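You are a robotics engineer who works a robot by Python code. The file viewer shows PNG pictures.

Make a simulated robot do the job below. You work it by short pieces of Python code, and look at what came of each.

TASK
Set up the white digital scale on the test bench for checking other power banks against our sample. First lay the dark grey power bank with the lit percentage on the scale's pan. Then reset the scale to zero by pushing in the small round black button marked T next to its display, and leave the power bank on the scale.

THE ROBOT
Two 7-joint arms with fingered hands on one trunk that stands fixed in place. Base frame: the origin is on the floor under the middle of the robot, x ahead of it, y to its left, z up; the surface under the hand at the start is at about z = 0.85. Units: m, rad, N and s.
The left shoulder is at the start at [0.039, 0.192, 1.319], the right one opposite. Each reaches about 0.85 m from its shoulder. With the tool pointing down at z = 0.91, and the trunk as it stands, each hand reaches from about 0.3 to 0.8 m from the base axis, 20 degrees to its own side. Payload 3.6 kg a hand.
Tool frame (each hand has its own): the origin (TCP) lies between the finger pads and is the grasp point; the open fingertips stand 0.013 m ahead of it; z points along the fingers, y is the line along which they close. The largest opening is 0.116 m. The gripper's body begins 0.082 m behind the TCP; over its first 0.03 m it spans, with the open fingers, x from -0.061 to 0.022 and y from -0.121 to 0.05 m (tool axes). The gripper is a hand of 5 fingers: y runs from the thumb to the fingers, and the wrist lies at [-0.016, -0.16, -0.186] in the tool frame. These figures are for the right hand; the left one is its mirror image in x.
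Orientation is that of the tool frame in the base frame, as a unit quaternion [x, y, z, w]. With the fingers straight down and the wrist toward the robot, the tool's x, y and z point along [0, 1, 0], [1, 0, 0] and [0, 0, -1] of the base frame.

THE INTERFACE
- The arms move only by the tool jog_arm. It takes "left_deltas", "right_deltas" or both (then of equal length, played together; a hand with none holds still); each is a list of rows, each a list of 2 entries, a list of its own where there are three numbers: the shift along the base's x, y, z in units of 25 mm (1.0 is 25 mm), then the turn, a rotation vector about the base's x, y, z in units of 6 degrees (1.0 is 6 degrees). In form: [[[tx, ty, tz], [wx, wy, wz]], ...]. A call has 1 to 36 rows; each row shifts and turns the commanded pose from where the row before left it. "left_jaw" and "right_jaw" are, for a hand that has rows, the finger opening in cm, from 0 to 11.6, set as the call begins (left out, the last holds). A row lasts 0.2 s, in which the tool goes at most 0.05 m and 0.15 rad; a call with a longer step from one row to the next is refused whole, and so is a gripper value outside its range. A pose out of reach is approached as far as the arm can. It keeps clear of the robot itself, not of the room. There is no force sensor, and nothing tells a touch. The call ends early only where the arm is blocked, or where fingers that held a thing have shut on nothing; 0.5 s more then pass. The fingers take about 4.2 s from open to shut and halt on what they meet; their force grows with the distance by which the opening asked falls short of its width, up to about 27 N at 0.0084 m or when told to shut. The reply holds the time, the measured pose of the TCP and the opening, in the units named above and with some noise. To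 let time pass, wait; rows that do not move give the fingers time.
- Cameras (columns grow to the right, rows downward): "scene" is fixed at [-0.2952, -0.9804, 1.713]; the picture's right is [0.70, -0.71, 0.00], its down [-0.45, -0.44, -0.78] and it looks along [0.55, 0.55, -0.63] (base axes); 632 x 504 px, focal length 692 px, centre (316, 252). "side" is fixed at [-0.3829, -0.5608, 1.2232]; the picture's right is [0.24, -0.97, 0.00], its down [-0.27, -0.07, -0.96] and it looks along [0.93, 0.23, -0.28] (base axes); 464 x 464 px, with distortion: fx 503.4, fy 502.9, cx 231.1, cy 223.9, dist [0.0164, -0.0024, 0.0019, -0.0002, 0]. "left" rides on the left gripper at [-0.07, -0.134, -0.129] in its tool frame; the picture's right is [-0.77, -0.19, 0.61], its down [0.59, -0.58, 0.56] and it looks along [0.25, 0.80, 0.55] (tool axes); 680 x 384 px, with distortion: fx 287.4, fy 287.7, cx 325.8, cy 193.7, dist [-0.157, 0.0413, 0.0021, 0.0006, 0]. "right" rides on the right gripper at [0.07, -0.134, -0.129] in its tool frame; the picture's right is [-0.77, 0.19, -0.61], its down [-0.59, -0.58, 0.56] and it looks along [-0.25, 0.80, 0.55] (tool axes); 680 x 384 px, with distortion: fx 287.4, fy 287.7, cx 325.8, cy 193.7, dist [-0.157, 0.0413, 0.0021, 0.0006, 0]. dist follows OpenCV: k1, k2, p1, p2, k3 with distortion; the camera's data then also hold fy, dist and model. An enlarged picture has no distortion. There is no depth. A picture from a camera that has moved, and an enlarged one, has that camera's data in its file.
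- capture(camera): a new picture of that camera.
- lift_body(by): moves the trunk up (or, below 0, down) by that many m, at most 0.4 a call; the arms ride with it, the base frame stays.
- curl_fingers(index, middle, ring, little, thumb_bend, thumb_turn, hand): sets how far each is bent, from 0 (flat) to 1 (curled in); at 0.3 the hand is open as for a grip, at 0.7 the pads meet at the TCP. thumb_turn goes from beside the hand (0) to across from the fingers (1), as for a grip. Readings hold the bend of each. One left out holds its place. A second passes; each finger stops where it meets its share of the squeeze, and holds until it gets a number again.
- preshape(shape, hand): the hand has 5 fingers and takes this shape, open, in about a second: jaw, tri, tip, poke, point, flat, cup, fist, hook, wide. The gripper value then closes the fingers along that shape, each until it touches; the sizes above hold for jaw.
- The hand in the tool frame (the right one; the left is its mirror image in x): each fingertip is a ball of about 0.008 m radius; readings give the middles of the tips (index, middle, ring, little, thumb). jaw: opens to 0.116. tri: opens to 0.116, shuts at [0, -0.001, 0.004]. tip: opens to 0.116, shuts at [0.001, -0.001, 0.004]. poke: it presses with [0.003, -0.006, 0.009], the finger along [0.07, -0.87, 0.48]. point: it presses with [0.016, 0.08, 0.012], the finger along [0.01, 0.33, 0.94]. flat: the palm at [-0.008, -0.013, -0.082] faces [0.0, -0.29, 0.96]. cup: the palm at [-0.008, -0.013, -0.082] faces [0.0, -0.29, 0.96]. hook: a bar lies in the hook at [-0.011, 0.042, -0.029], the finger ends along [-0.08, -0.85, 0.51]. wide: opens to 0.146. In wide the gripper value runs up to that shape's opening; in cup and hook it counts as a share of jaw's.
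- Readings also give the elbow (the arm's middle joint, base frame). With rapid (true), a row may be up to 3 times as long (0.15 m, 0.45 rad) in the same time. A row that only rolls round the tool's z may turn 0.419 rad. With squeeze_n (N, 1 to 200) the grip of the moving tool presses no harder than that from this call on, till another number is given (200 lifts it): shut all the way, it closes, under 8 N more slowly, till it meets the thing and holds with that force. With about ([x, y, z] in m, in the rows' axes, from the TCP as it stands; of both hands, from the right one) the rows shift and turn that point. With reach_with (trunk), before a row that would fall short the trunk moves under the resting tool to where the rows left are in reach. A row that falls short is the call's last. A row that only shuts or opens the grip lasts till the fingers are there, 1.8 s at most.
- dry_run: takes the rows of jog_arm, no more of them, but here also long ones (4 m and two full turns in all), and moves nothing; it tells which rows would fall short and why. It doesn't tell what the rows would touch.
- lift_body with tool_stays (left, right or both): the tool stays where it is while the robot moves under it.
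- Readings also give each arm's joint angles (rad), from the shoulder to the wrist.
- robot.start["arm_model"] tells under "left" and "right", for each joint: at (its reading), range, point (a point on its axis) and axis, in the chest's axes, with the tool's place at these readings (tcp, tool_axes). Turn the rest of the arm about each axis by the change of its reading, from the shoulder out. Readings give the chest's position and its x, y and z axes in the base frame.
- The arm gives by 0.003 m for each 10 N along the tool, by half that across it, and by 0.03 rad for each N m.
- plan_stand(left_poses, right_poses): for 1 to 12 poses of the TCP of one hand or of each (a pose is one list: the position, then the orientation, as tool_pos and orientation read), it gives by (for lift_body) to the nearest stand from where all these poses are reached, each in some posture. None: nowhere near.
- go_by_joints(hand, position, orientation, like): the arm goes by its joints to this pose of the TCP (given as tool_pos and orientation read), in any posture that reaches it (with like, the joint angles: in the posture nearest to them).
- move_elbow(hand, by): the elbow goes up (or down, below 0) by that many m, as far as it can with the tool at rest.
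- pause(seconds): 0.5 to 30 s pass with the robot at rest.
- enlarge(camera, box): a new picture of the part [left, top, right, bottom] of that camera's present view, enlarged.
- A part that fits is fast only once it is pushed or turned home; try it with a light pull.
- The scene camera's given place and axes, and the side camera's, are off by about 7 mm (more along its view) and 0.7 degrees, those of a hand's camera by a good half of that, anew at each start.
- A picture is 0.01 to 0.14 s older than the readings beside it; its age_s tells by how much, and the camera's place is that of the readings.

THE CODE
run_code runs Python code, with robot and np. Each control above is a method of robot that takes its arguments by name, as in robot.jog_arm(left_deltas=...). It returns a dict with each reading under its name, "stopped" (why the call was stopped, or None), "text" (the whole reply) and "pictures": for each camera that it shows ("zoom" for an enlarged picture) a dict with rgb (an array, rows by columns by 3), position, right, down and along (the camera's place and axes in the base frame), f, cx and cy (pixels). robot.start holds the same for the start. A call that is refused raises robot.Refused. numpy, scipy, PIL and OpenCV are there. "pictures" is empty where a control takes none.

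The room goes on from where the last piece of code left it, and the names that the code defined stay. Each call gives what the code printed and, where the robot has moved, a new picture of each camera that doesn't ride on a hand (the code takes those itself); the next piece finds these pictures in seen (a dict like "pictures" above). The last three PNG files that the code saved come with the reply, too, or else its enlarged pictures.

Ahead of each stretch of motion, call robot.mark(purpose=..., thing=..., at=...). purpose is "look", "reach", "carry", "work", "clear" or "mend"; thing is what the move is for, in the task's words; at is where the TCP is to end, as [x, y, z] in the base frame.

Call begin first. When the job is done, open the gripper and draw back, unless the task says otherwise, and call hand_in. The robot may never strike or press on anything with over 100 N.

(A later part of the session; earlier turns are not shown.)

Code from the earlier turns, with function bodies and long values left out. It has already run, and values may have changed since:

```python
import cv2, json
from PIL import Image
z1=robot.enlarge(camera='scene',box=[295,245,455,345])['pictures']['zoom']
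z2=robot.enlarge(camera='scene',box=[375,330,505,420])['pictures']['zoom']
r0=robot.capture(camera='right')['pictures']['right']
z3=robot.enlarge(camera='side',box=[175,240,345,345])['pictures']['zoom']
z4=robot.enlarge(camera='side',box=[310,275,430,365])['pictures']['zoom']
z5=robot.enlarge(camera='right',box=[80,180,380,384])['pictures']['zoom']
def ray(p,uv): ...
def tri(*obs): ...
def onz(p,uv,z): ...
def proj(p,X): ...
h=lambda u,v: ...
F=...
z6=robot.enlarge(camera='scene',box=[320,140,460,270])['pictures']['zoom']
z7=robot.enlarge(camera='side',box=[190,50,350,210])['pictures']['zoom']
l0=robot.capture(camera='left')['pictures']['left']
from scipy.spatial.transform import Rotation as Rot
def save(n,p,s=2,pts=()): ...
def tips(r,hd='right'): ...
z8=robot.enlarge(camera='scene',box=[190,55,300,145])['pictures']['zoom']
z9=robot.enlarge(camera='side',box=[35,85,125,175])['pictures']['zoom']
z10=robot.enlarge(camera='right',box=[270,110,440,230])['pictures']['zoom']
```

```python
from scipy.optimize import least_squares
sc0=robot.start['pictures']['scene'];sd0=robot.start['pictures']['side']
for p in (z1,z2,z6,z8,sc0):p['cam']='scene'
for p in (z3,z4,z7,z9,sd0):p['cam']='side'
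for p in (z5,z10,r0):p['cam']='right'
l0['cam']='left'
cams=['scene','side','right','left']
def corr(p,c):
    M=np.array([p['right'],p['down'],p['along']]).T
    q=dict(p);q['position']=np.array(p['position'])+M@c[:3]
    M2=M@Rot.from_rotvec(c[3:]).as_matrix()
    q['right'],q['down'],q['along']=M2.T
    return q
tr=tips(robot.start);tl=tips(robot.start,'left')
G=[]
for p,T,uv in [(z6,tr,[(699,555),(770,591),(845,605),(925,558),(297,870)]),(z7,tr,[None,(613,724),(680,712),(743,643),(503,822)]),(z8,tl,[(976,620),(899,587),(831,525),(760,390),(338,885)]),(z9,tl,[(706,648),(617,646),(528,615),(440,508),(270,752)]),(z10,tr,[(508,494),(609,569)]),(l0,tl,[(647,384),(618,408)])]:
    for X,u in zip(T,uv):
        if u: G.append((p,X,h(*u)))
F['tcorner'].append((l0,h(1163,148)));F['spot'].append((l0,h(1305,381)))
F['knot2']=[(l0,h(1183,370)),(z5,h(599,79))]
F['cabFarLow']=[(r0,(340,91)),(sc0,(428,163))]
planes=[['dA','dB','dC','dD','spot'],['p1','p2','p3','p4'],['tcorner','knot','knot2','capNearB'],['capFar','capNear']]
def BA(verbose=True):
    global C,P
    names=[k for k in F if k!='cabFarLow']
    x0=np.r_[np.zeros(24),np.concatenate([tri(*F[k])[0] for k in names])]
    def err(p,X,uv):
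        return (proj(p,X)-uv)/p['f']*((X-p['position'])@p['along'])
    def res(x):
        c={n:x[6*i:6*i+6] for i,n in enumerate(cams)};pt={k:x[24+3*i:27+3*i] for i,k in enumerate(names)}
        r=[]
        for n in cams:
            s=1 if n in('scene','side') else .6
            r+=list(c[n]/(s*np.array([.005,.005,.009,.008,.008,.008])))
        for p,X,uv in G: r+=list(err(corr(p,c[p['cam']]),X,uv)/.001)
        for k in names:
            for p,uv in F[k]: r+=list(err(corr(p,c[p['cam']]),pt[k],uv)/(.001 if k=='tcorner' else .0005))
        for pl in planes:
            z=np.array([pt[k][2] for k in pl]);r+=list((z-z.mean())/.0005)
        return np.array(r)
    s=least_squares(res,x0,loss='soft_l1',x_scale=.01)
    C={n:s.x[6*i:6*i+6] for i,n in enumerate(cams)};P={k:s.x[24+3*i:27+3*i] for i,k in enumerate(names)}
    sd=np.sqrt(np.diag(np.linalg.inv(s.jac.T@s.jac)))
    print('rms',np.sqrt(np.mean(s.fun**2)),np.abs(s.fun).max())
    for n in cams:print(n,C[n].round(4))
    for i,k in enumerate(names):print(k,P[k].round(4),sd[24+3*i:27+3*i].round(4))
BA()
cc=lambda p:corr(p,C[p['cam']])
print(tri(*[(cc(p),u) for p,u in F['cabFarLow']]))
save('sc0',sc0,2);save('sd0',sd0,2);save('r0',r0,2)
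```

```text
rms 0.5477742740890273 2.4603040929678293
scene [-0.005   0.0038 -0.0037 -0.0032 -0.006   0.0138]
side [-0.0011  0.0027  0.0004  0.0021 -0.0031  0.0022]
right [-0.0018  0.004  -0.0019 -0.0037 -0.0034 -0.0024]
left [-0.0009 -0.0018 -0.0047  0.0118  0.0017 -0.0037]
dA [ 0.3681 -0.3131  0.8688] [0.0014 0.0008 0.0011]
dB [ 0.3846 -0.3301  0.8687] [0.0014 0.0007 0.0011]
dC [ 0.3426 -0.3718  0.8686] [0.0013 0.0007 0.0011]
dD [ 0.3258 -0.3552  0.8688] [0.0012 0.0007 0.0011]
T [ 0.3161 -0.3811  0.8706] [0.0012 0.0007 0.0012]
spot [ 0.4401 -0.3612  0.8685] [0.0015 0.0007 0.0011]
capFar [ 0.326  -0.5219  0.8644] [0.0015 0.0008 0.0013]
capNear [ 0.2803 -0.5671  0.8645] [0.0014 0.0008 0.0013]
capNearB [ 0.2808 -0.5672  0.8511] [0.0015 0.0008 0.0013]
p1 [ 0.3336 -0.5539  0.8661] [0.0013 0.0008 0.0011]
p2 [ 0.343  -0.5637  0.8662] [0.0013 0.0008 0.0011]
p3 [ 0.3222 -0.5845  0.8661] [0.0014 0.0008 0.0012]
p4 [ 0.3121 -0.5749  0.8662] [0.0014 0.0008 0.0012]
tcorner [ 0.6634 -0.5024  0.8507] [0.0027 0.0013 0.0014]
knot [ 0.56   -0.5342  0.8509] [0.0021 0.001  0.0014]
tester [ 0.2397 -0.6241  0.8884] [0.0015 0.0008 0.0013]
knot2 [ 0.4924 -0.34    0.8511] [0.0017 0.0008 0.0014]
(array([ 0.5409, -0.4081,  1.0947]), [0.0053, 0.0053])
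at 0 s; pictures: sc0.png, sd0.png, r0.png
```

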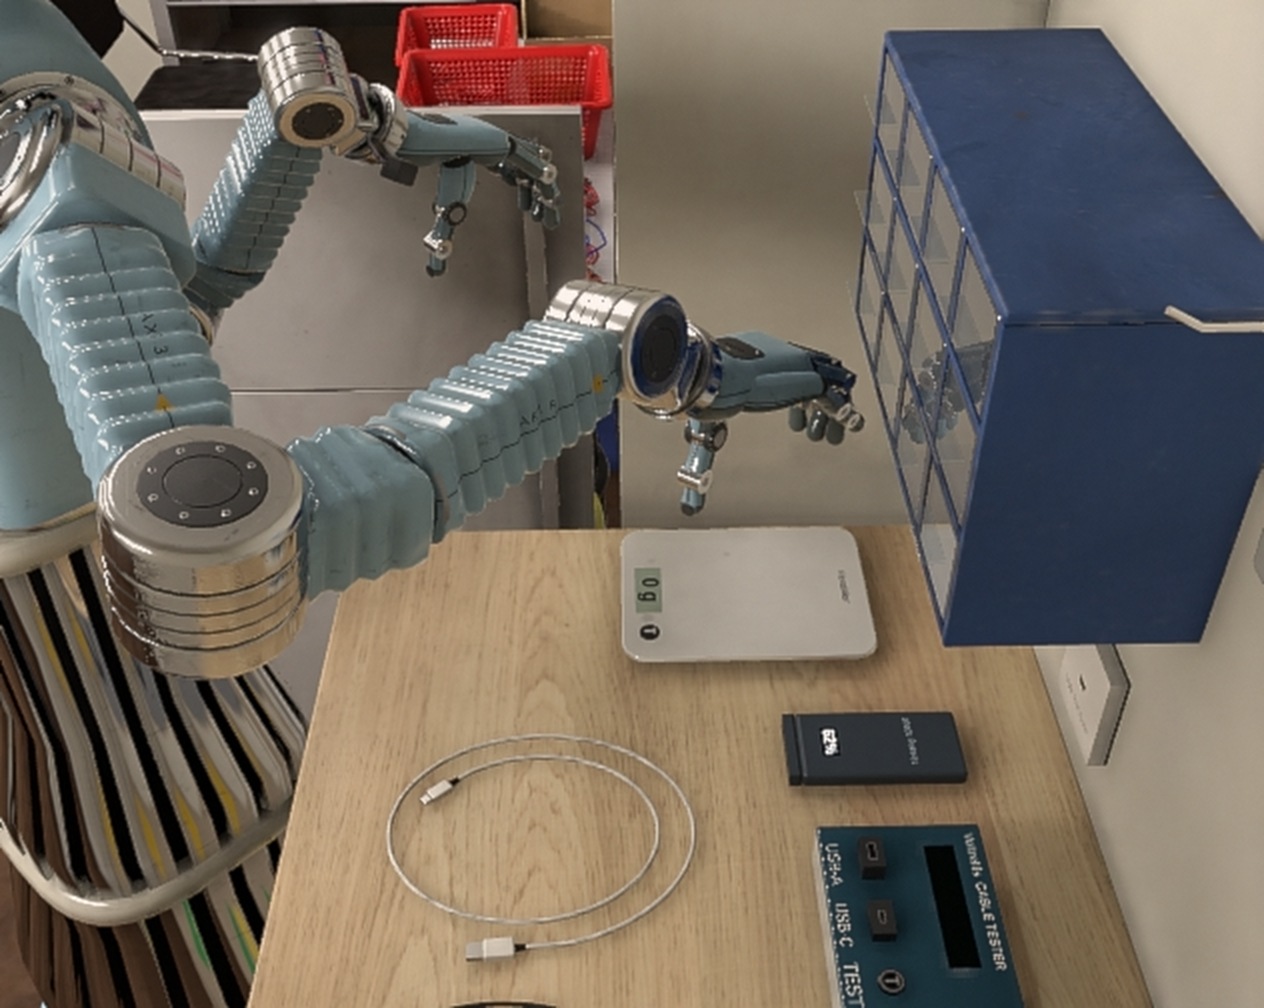

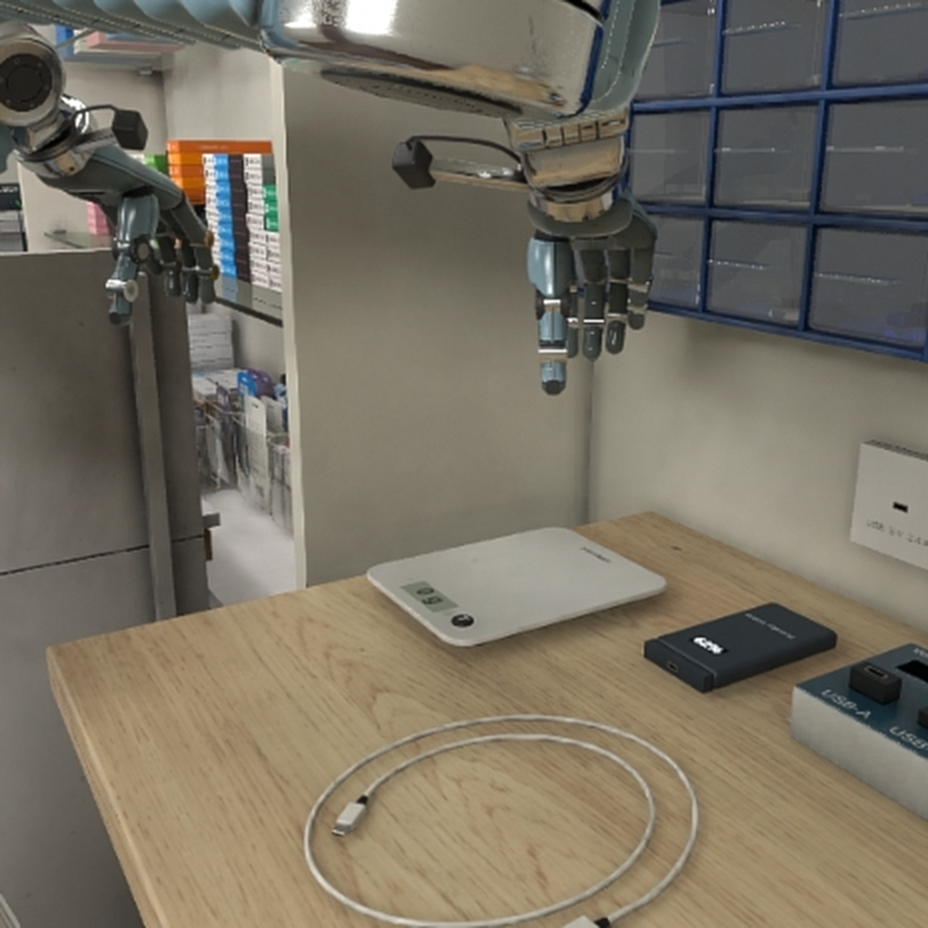

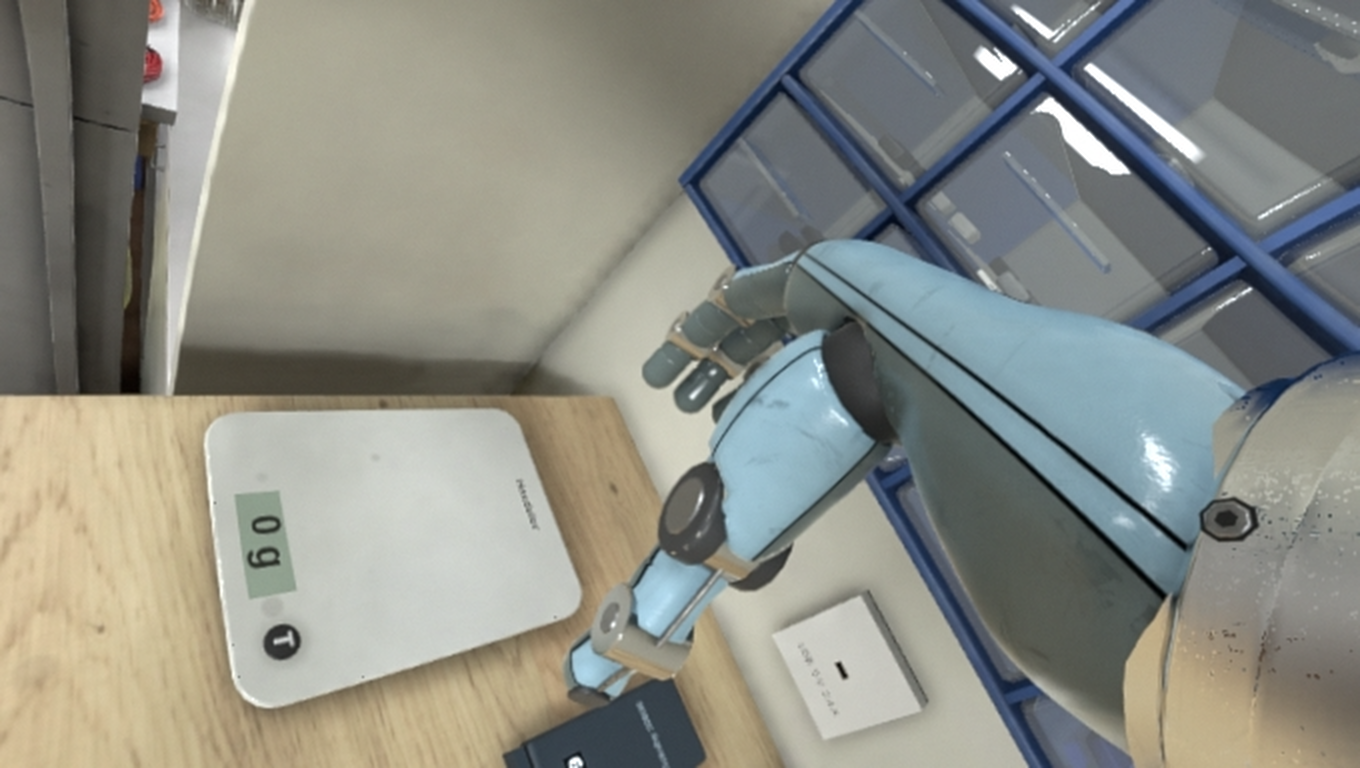

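```python
S=cc(sc0);D=cc(sd0);Z1=cc(z1);Z2=cc(z2);Z4=cc(z4)
e=P['tcorner']-onz(D,h(48,649),.851);ang=np.arctan2(e[1],e[0]);print(np.degrees(ang))
U=np.array([np.cos(ang),np.sin(ang),0]);V=np.array([-U[1],U[0],0]);W=np.array([0,0,1.])
B=np.array([U,V,W]);b=lambda X:(B@np.array(X)).round(4)
for k in P:print(k,b(P[k]))
print('tablefront',b(onz(D,h(48,649),.851)))
print('pb', [b(onz(Z2,u,z)) for u,z in [((120,163),.865),((488,158),.865),((500,175),.865),((526,300),.865),((140,339),.852),((515,334),.852)]])
print('scale',[b(onz(Z1,u,.8687)) for u in [(100,133),(480,128),(528,170),(565,340),(520,380),(120,385),(65,340),(63,170)]])
print('tester',[b(onz(S,h(*u),.8884)) for u in [(818,828),(977,825),(1024,1000)]], b(onz(S,h(872,840),.90)))
c1=tri((cc(r0),h(682,181)),(S,h(857,316)));print('cab far low',c1,b(c1[0]))
c2=tri((D,h(805,331)),(S,h(921,552)));print('cab',c2,b(c2[0]))
for z in (1.08,1.09,1.10):print('cab near low',b(onz(S,h(944,645),z)),b(onz(S,h(1200,642),z)))
print('socket',tri((D,h(861,442)),(cc(r0),h(773,634))),b(tri((D,h(861,442)),(cc(r0),h(773,634)))[0]))
print('tcp',b(robot.start['right_tool_pos']),'shoulder',b([.039,-.192,1.319]),'elbow',b(robot.start['right_elbow']))
print('button',[b(onz(Z1,u,.8706)) for u in [(98,334),(138,334),(117,320),(118,348)]])
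```

```text
-44.84622875110656
dA [0.4818 0.0376 0.8688]
dB [0.5054 0.0372 0.8687]
dC [ 0.5051 -0.022   0.8686]
dD [ 0.4815 -0.022   0.8688]
T [ 0.4929 -0.0473  0.8706]
spot [0.5668 0.0542 0.8685]
capFar [ 0.5992 -0.1401  0.8644]
capNear [ 0.5987 -0.2044  0.8645]
capNearB [ 0.599  -0.2041  0.8511]
p1 [ 0.6271 -0.1574  0.8661]
p2 [ 0.6407 -0.1578  0.8662]
p3 [ 0.6406 -0.1872  0.8661]
p4 [ 0.6268 -0.1875  0.8662]
tcorner [0.8247 0.1116 0.8507]
knot [0.7738 0.0162 0.8509]
tester [ 0.61   -0.2735  0.8884]
knot2 [0.5889 0.1062 0.8511]
tablefront [0.2113 0.1116 0.851 ]
pb [array([ 0.613 , -0.1407,  0.865 ]), array([ 0.7365, -0.1419,  0.865 ]), array([ 0.739 , -0.1496,  0.865 ]), array([ 0.7368, -0.2031,  0.865 ]), array([ 0.6133, -0.2049,  0.852 ]), array([ 0.7344, -0.2062,  0.852 ])]
scale [array([0.4881, 0.0917, 0.8687]), array([0.6697, 0.0895, 0.8687]), array([0.6882, 0.0582, 0.8687]), array([ 0.6884, -0.0551,  0.8687]), array([ 0.6654, -0.0789,  0.8687]), array([ 0.4934, -0.0768,  0.8687]), array([ 0.47  , -0.0486,  0.8687]), array([0.4701, 0.0652, 0.8687])]
tester [array([ 0.6107, -0.2739,  0.8884]), array([ 0.7269, -0.2743,  0.8884]), array([ 0.7282, -0.4152,  0.8884])] [ 0.646  -0.2944  0.9   ]
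cab far low (array([ 0.544 , -0.407 ,  1.0984]), [0.0016, 0.0016]) [0.6727 0.0951 1.0984]
cab (array([ 0.3276, -0.6209,  1.1032]), [0.0045, 0.0045]) [ 0.6701 -0.2092  1.1032]
cab near low [ 0.6773 -0.2796  1.08  ] [ 0.8409 -0.2818  1.08  ]
cab near low [ 0.6742 -0.2896  1.09  ] [ 0.8351 -0.2917  1.09  ]
cab near low [ 0.671  -0.2996  1.1   ] [ 0.8293 -0.3016  1.1   ]
socket (array([ 0.435 , -0.6549,  0.9775]), [0.0321, 0.0321]) [ 0.7703 -0.1576  0.9775]
tcp [ 0.5715 -0.0709  1.0731] shoulder [ 0.1631 -0.1086  1.319 ] elbow [ 0.2747 -0.4095  1.2795]
button [array([ 0.4844, -0.0473,  0.8706]), array([ 0.502 , -0.0478,  0.8706]), array([ 0.493 , -0.0387,  0.8706]), array([ 0.493 , -0.0562,  0.8706])]
at 0 s; pictures: none, as the robot has not moved
```

```python
AM=robot.start['arm_model']['right']
def fk(q,r=robot.start,am=AM):
    R=np.eye(3);t=np.zeros(3);pts=[];axs=[]
    for i in range(7):
        p=R@np.array(am['point'][i])+t;a=R@np.array(am['axis'][i]);a/=np.linalg.norm(a);pts.append(p);axs.append(a)
        Q=Rot.from_rotvec(a*(q[i]-am['at'][i])).as_matrix();R=Q@R;t=Q@(t-p)+p
    Cx=np.array(r['chest axes']).T;cp=np.array(r['chest position'])
    return Cx@(R@np.array(am['tcp'])+t)+cp,Cx@R@np.array(am['tool_axes']).T,np.array(pts)@Cx.T+cp,np.array(axs)@Cx.T
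q0=np.array(robot.start['right_joint angles'])
p,R,pts,axs=fk(q0);print(p,R.round(3),pts.round(3),axs.round(2))
pl,Rl,ptl,axl=fk(np.array(robot.start['left_joint angles']),am=robot.start['arm_model']['left'])
def zoom(cam,box):
    p=robot.enlarge(camera=cam,box=[int(x) for x in box])['pictures']['zoom'];p['cam']=cam;return p
za=zoom('scene',[250,115,390,235]);zb=zoom('scene',[110,0,230,100]);zc=zoom('side',[0,0,100,100])
save('za',cc(za),2,[pts[5]+axs[5]*k for k in np.arange(-.06,.061,.02)]+[pts[6]])
save('zb',cc(zb),2,[ptl[5]+axl[5]*k for k in np.arange(-.06,.061,.02)]+[ptl[6]])
save('zc',cc(zc),2,[ptl[5]+axl[5]*k for k in np.arange(-.06,.061,.02)]+[ptl[6]])
print(za['f'],(pts[5]-S['position'])@S['along'],zb['f'],(ptl[5]-S['position'])@S['along'])
R0=np.array([[0,1,0],[1,0,0],[0,0,-1.]]).T
def ori(yawb,roll=0,pitch=0):
    return Rot.from_rotvec([0,0,np.radians(yawb)+ang]).as_matrix()@R0@Rot.from_rotvec([0,np.radians(roll),0]).as_matrix()@Rot.from_rotvec([np.radians(pitch),0,0]).as_matrix()
w=lambda u,v,z:B.T@np.array([u,v,z])
def rows(p0,Ra,poses):
    out=[]
    for p1,Rb in poses:
        out.append([list(map(float,(p1-p0)/.025)),list(map(float,np.degrees(Rot.from_matrix(Rb@Ra.T).as_rotvec())/6))]);p0,Ra=p1,Rb
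    return out
ps=np.array(robot.start['right_tool_pos']);Rs=Rot.from_quat(robot.start['right_orientation']).as_matrix()
for name,Rg in (('A',ori(85,-8)),('B',ori(-82,8))):
    pg=w(.66,-.173,.865)
    print(name,'wrist',b(pg+Rg@[-.016,-.16,-.186]))
    print(robot.dry_run(right_deltas=rows(ps,Rs,[(w(.58,-.173,.93),Rg),(pg,Rg)]))['text'])
```

```text
[ 0.35472812 -0.45178219  1.07501374] [[-0.002  1.    -0.001]
 [ 1.     0.002  0.   ]
 [ 0.    -0.001 -1.   ]] [[ 2.800e-02 -1.240e-01  1.317e+00]
 [ 1.300e-02 -1.910e-01  1.323e+00]
 [-2.700e-02 -2.740e-01  1.312e+00]
 [-9.400e-02 -4.820e-01  1.282e+00]
 [ 1.000e-03 -4.970e-01  1.272e+00]
 [ 1.950e-01 -4.680e-01  1.262e+00]
 [ 2.360e-01 -4.680e-01  1.225e+00]] [[ 0.01 -0.96  0.3 ]
 [-0.66  0.22  0.72]
 [-0.43 -0.9  -0.12]
 [ 0.08 -0.17  0.98]
 [ 0.99  0.15 -0.05]
 [ 0.15 -0.97  0.17]
 [ 0.74  0.   -0.67]]
2907.9 0.8383933322402646 3489.5 1.086404609641195
A wrist [ 0.6361 -0.3315  1.0514]
every row is in reach
right fingertips at the last pose, as now bent (base frame): [[0.391, -0.539, 0.86], [0.403, -0.553, 0.863], [0.414, -0.566, 0.87], [0.423, -0.576, 0.892], [0.295, -0.631, 0.862]]
B wrist [ 0.5964 -0.0204  1.047 ]
every row is in reach
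right fingertips at the last pose, as now bent (base frame): [[0.314, -0.646, 0.863], [0.299, -0.635, 0.86], [0.284, -0.624, 0.862], [0.269, -0.613, 0.88], [0.387, -0.534, 0.862]]
at 0 s; pictures: scene, side, za.png, zb.png, zc.png
```

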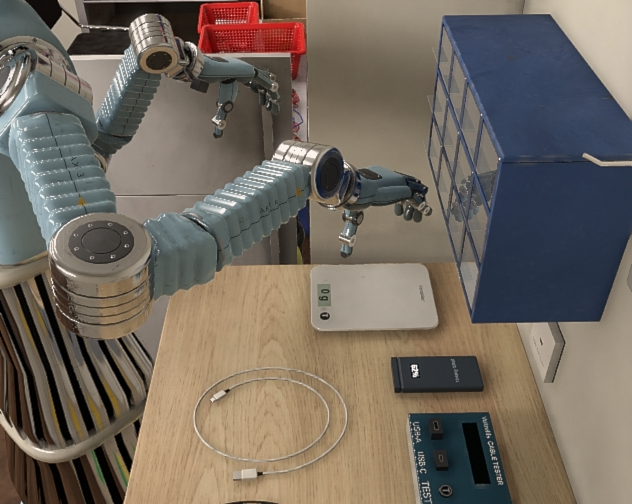

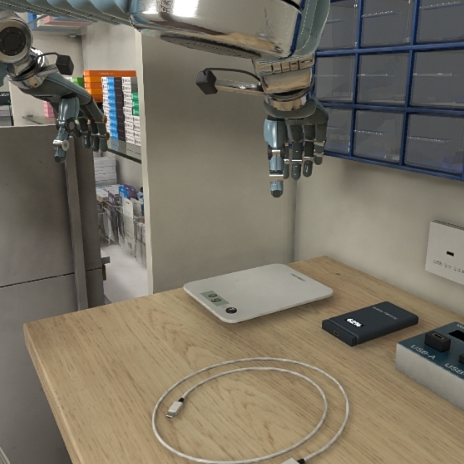

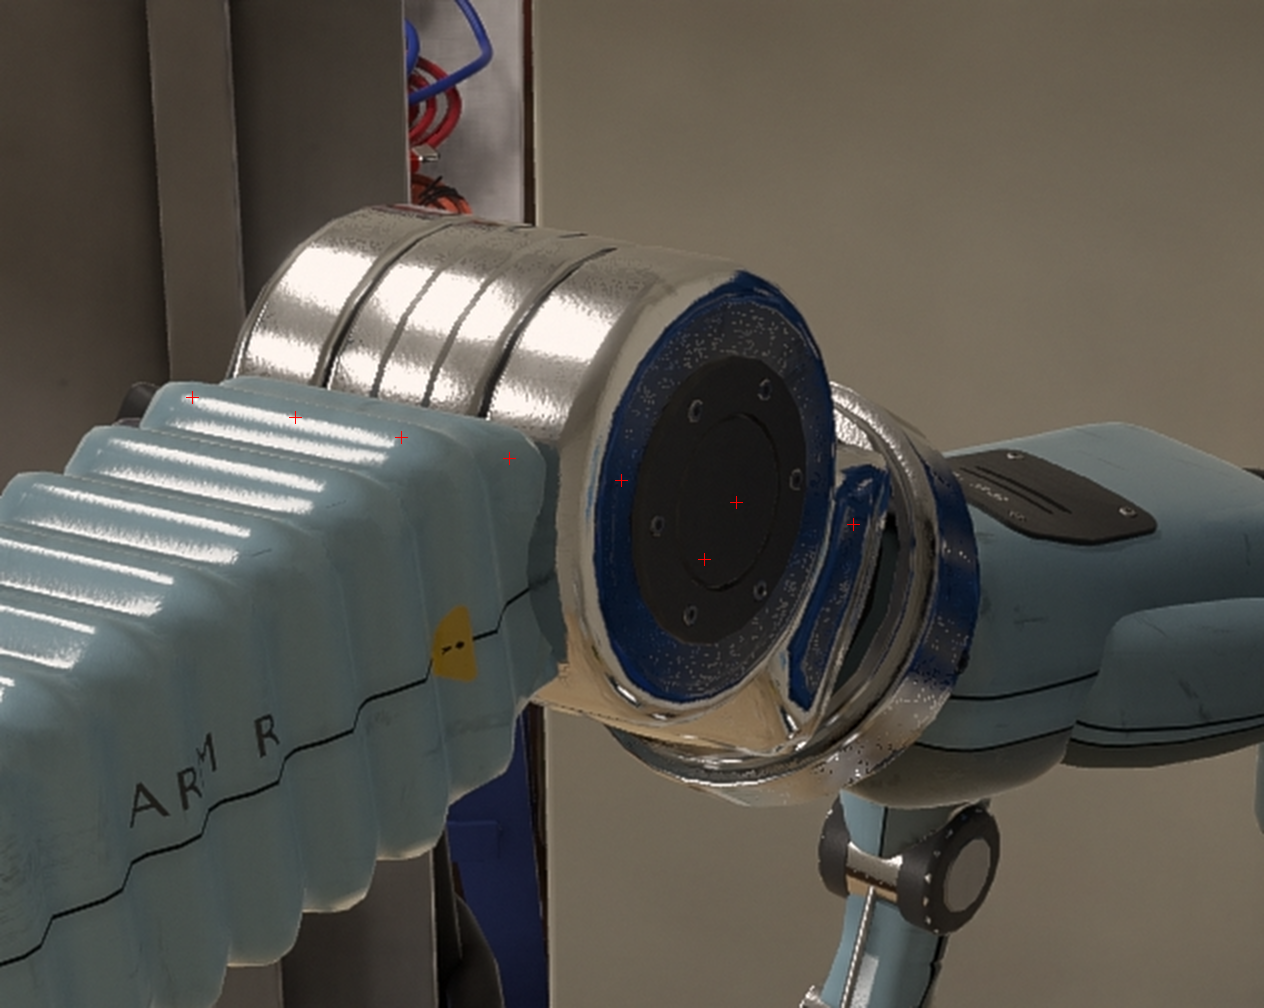

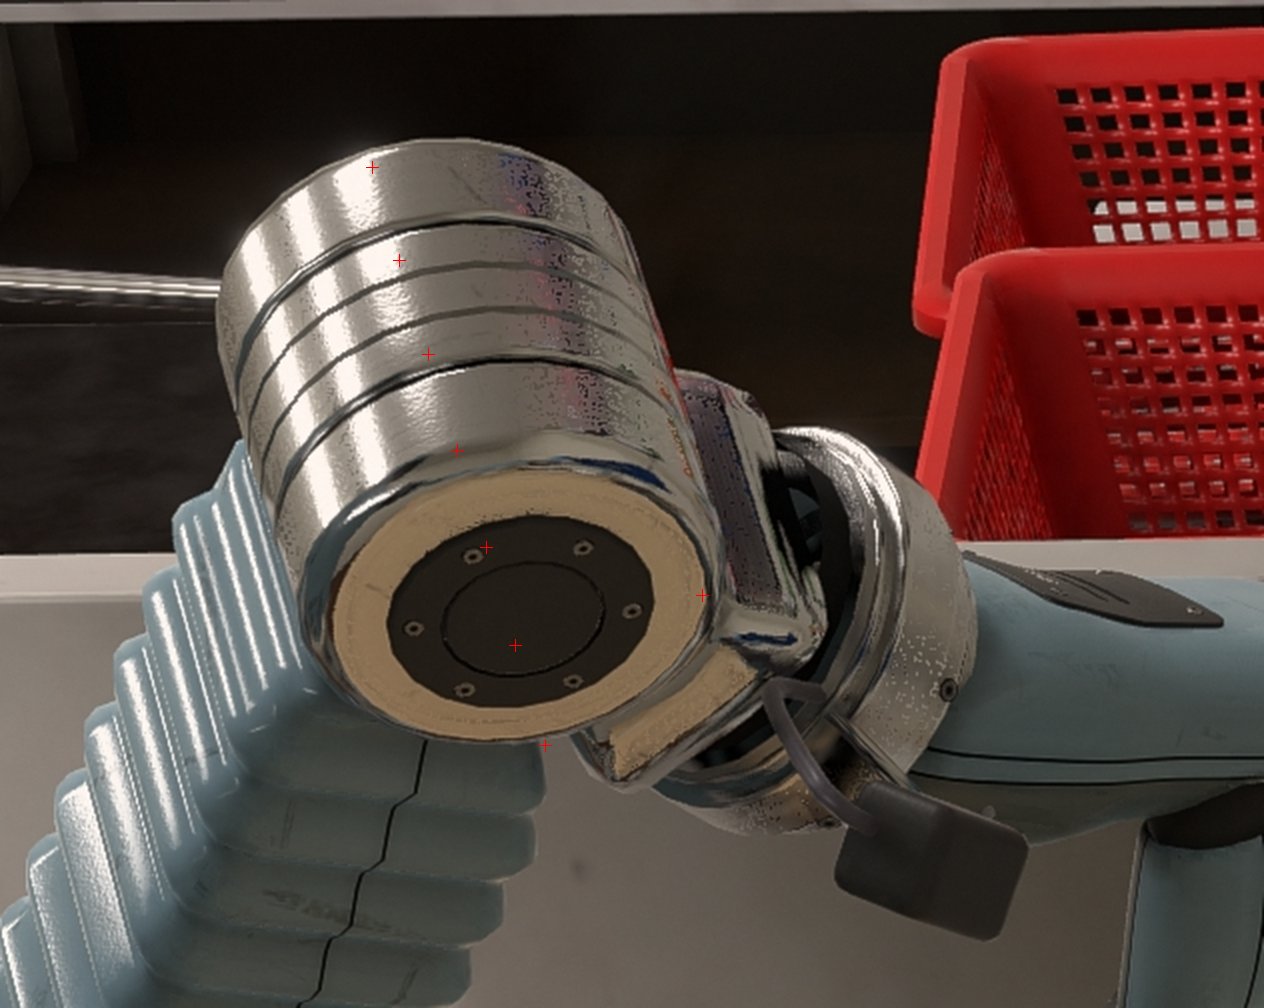

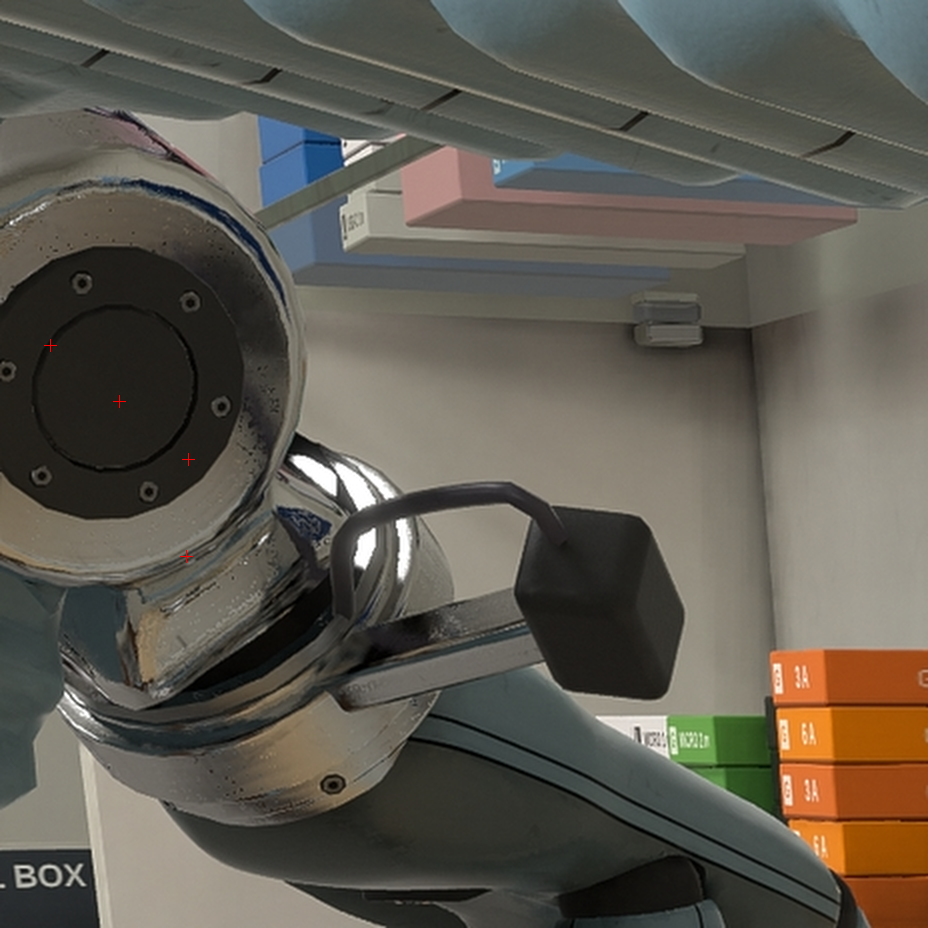

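```python
from scipy.interpolate import PchipInterpolator
from scipy.spatial.transform import Slerp
def ik(p,R,q,r=robot.start):
    q=np.array(q,float)
    for _ in range(60):
        pp,RR,pts,axs=fk(q,r);e=np.r_[p-pp,Rot.from_matrix(R@RR.T).as_rotvec()]
        if np.linalg.norm(e)<1e-5:break
        J=np.vstack([np.cross(axs,pp-pts).T,axs.T]);q+=.7*np.linalg.pinv(J)@e
    return q
def cyl(c,a,r,h0,h1):
    x=np.cross(a,[.3,.5,.8]);x/=np.linalg.norm(x);y=np.cross(a,x)
    return np.array([c+a*k+r*(np.cos(t)*x+np.sin(t)*y) for k in np.linspace(h0,h1,12) for t in np.linspace(0,6.28,30)])
def dbox(X,lo,hi):
    X=X@B.T;return np.linalg.norm(np.maximum(0,np.maximum(np.array(lo)-X,X-np.array(hi))),axis=1).min()
def clear(q,r=robot.start):
    p,R,pts,axs=fk(q,r)
    hand=np.array([[x,y,z] for x in(-.061,.024) for y,z in((-.09,-.16),(-.03,-.135),(.05,-.09),(.085,-.03),(.085,.01))])@R.T+p
    X=np.vstack([cyl(pts[5],axs[5],.034,-.04,.04),cyl(pts[5],axs[4],.046,-.25,-.025),cyl(pts[5],axs[6],.04,0,.08),hand])
    return round(min(dbox(X,[.67,-.302,1.097],[.9,.1,1.5]),dbox(X,[.657,-.29,1.13],[.9,.1,1.5])),3)
def path(p0,Ra,wps,n):
    # wps: (fraction, pos, R); eased, smooth
    ts=[0]+[x[0] for x in wps];f=PchipInterpolator(ts,np.array([B@p0]+[B@x[1] for x in wps]))
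    g=PchipInterpolator(ts,np.array([np.zeros(3)]+[Rot.from_matrix(x[2]@Ra.T).as_rotvec() for x in wps]))
    s=np.arange(1,n+1)/n;s=.4*s+.6*(.5-.5*np.cos(np.pi*s))
    return [(B.T@f(t),Rot.from_rotvec(g(t)).as_matrix()@Ra) for t in s]
for yw,rl,ug in ((87,-4,.66),(86,-5,.658),(90,0,.66)):
    Rg=ori(yw,rl)
    pa=path(ps,Rs,[(.6,w(.575,-.15,.96),ori(75,-3)),(1,w(.60,-.173,.90),Rg)],12)
    pb=path(*pa[-1],[(.55,w(.635,-.173,.877),Rg),(1,w(ug,-.173,.865),Rg)],7)
    q=q0;o=[]
    for p,R in pa+pb:
        q=ik(p,R,q);o.append(clear(q))
    print(yw,rl,np.array(o),q.round(2),b(fk(q)[2][3]),b(fk(q)[2][5]),proj(S,fk(q)[2][3]))
```

```text
87 -4 [0.003 0.007 0.009 0.022 0.026 0.038 0.05  0.048 0.048 0.042 0.037 0.035
 0.031 0.021 0.012 0.017 0.018 0.017 0.017] [ 0.29  1.03  0.09  0.28  1.91 -1.43 -2.06] [ 0.4096 -0.236   1.1751] [ 0.6535 -0.3324  1.0525] [259.85592686 247.62852097]
86 -5 [0.003 0.007 0.009 0.022 0.025 0.038 0.05  0.049 0.05  0.045 0.041 0.039
 0.037 0.027 0.016 0.016 0.021 0.02  0.02 ] [ 0.17  1.02  0.15  0.46  1.92 -1.37 -1.98] [ 0.3908 -0.2579  1.1646] [ 0.6467 -0.3327  1.052 ] [244.25715401 265.77412343]
90 0 [0.002 0.008 0.01  0.023 0.026 0.038 0.05  0.046 0.041 0.03  0.024 0.015
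 0.009 0.006 0.011 0.01  0.003 0.    0.032] [-113.38   51.48  -88.    -61.56   11.81  -86.79  133.5 ] [ 0.3376 -0.3478  1.2091] [ 0.5889 -0.2716  1.0873] [186.62008762 288.94946974]
at 0 s; pictures: none, as the robot has not moved
```

```python
Rg=ori(86,-5);pg=w(.658,-.173,.865)
pa=path(ps,Rs,[(.5,w(.56,-.14,.975),ori(70,-3)),(1,w(.60,-.173,.898),Rg)],11)
rw=rows(ps,Rs,pa)
print(robot.dry_run(right_deltas=rw+rows(*pa[-1],[(pg,Rg)]))['text'])
robot.mark(purpose='reach',thing='dark grey power bank',at=list(map(float,pg)))
r=robot.preshape(shape='tri',hand='right');print(r['right_fingertips'],r['right_bend'])
r=robot.jog_arm(right_deltas=rw,right_jaw=9.0);cmd=pa[-1]
def rep(r):
    print('stopped',r['stopped'],'t',r['time'],'tcp',b(r['right_tool_pos']),'cmd',b(cmd[0]),'open',r['right_opening'],'bend',r['right_bend'])
    print('rot err',np.degrees((Rot.from_quat(r['right_orientation'])*Rot.from_matrix(cmd[1]).inv()).as_rotvec()).round(2),'q',r['right_joint angles'],'clear',clear(np.array(r['right_joint angles']),r),'chest',r['chest position'])
    print(r['right_fingertips']);print((tips(r)@B.T).round(4))
rep(r);r1=r
def cap(cam):
    p=robot.capture(camera=cam)['pictures'][cam];p['cam']=cam;return p
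h1=cap('right')
PB=[w(u,v,z) for u in(.599,.739) for v in(-.1405,-.205) for z in (.851,.8655)]
save('h1',cc(h1),2,PB+list(tips(r)))
s1=zoom('side',[280,230,460,380]);save('s1',cc(s1),2,tips(r))
```

```text
every row is in reach
right fingertips at the last pose, as now bent (base frame): [[0.389, -0.536, 0.861], [0.401, -0.55, 0.862], [0.413, -0.563, 0.869], [0.422, -0.574, 0.89], [0.294, -0.63, 0.863]]
[[0.0103, 0.066, 0.0049], [-0.0102, 0.0667, 0.0051], [-0.027, -0.0261, -0.0474], [-0.0376, -0.0285, -0.0518], [-0.0004, -0.0664, 0.003]] [0.3, 0.3, 0.93, 0.92, 0.36, 0.98]
stopped None t 3.8 tcp [ 0.5992 -0.1717  0.8989] cmd [ 0.6   -0.173  0.898] open 0.0891 bend [0.39, 0.39, 0.95, 0.96, 0.39, 0.99]
rot err [ 0.3  -0.17  0.04] q [-0.291, 1.0, 0.356, 1.138, 1.955, -1.229, -1.667] clear 0.039 chest [0.0092, -0.0008, 1.3164]
[[0.0089, 0.0531, 0.0038], [-0.01, 0.0517, 0.0058], [-0.0242, -0.0267, -0.0505], [-0.0372, -0.0275, -0.0609], [-0.0001, -0.0532, 0.0047]]
[[ 0.5944 -0.1181  0.8947]
 [ 0.6132 -0.1208  0.8943]
 [ 0.6171 -0.2     0.9511]
 [ 0.6291 -0.2017  0.9626]
 [ 0.5961 -0.2247  0.8939]]
at 4 s; pictures: scene, side, h1.png, s1.png
```

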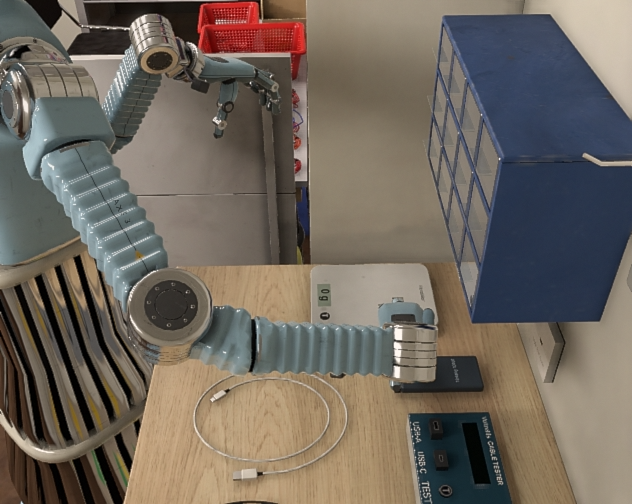

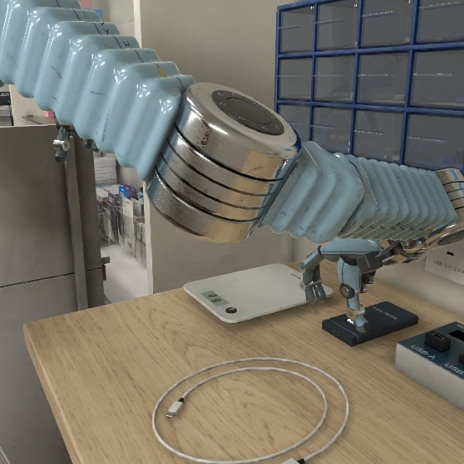

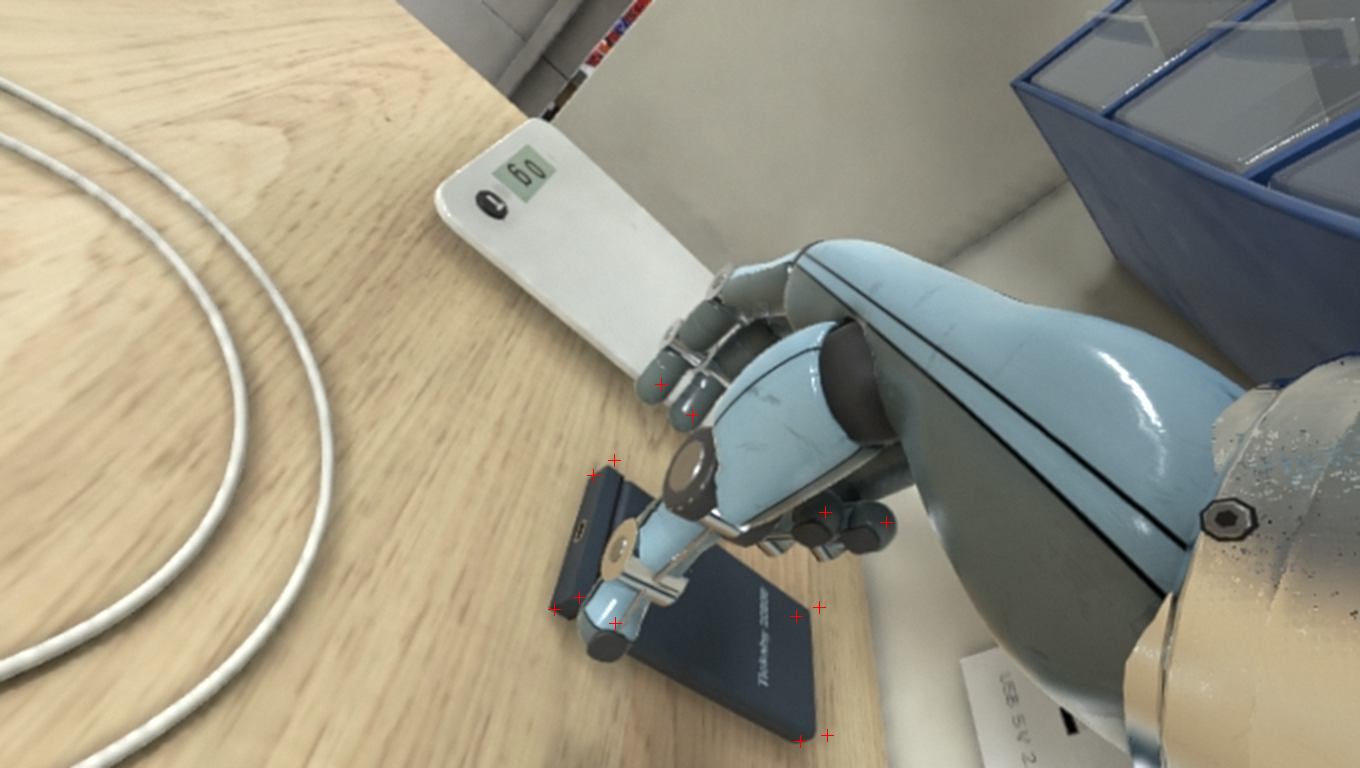

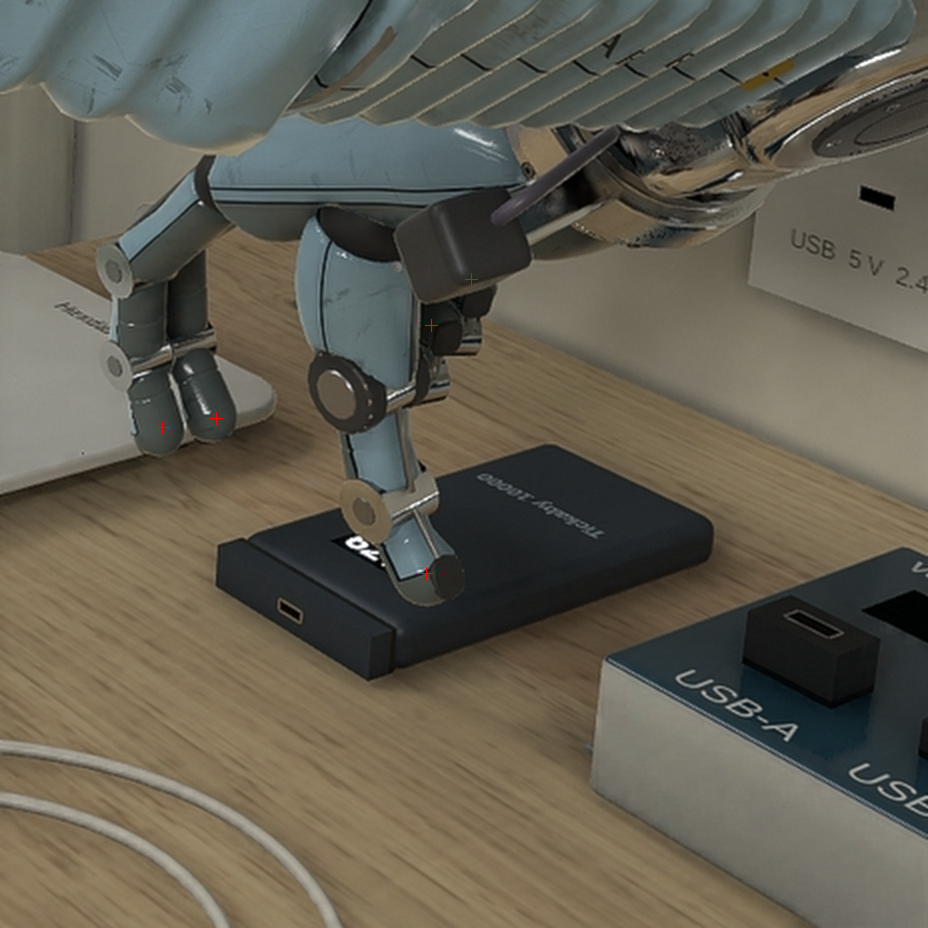

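```python
c=tri((cc(r0),h(682,181)),(S,h(857,316)),(cc(h1),h(1012,85)));print(b(c[0]),c[1])
h1a=zoom('right',[200,45,330,135]);h1b=zoom('right',[250,215,430,384])
pg=w(.659,-.1732,.8648)
pb=path(*cmd,[(.5,w(.631,-.173,.875),Rg),(1,pg,Rg)],6)
r=robot.jog_arm(right_deltas=rows(*cmd,pb));cmd=pb[-1];rep(r)
s2=zoom('side',[310,255,430,365]);save('s2',cc(s2),2,tips(r))
h2=cap('right');save('h2',cc(h2),2,PB+list(tips(r)));save('h1a',cc(h1a),2,[P[k] for k in('T','dA','dB','dC','dD')])
```

```text
[0.6739 0.0971 1.0968] [0.0022, 0.0014, 0.0009]
stopped None t 5.5 tcp [ 0.6608 -0.1706  0.8661] cmd [ 0.659  -0.1732  0.8648] open 0.0891 bend [0.39, 0.39, 0.95, 0.96, 0.39, 0.99]
rot err [ 0.3  -0.17  0.04] q [0.185, 1.016, 0.199, 0.447, 1.866, -1.389, -1.977] clear 0.017 chest [0.0093, -0.0007, 1.3164]
[[0.0089, 0.0531, 0.0038], [-0.01, 0.0517, 0.0058], [-0.0242, -0.0267, -0.0505], [-0.0372, -0.0275, -0.0609], [-0.0001, -0.0532, 0.0047]]
[[ 0.6559 -0.117   0.8619]
 [ 0.6748 -0.1197  0.8615]
 [ 0.6787 -0.1989  0.9183]
 [ 0.6906 -0.2006  0.9298]
 [ 0.6576 -0.2236  0.8611]]
at 5 s; pictures: scene, side, s2.png, h2.png, h1a.png
```

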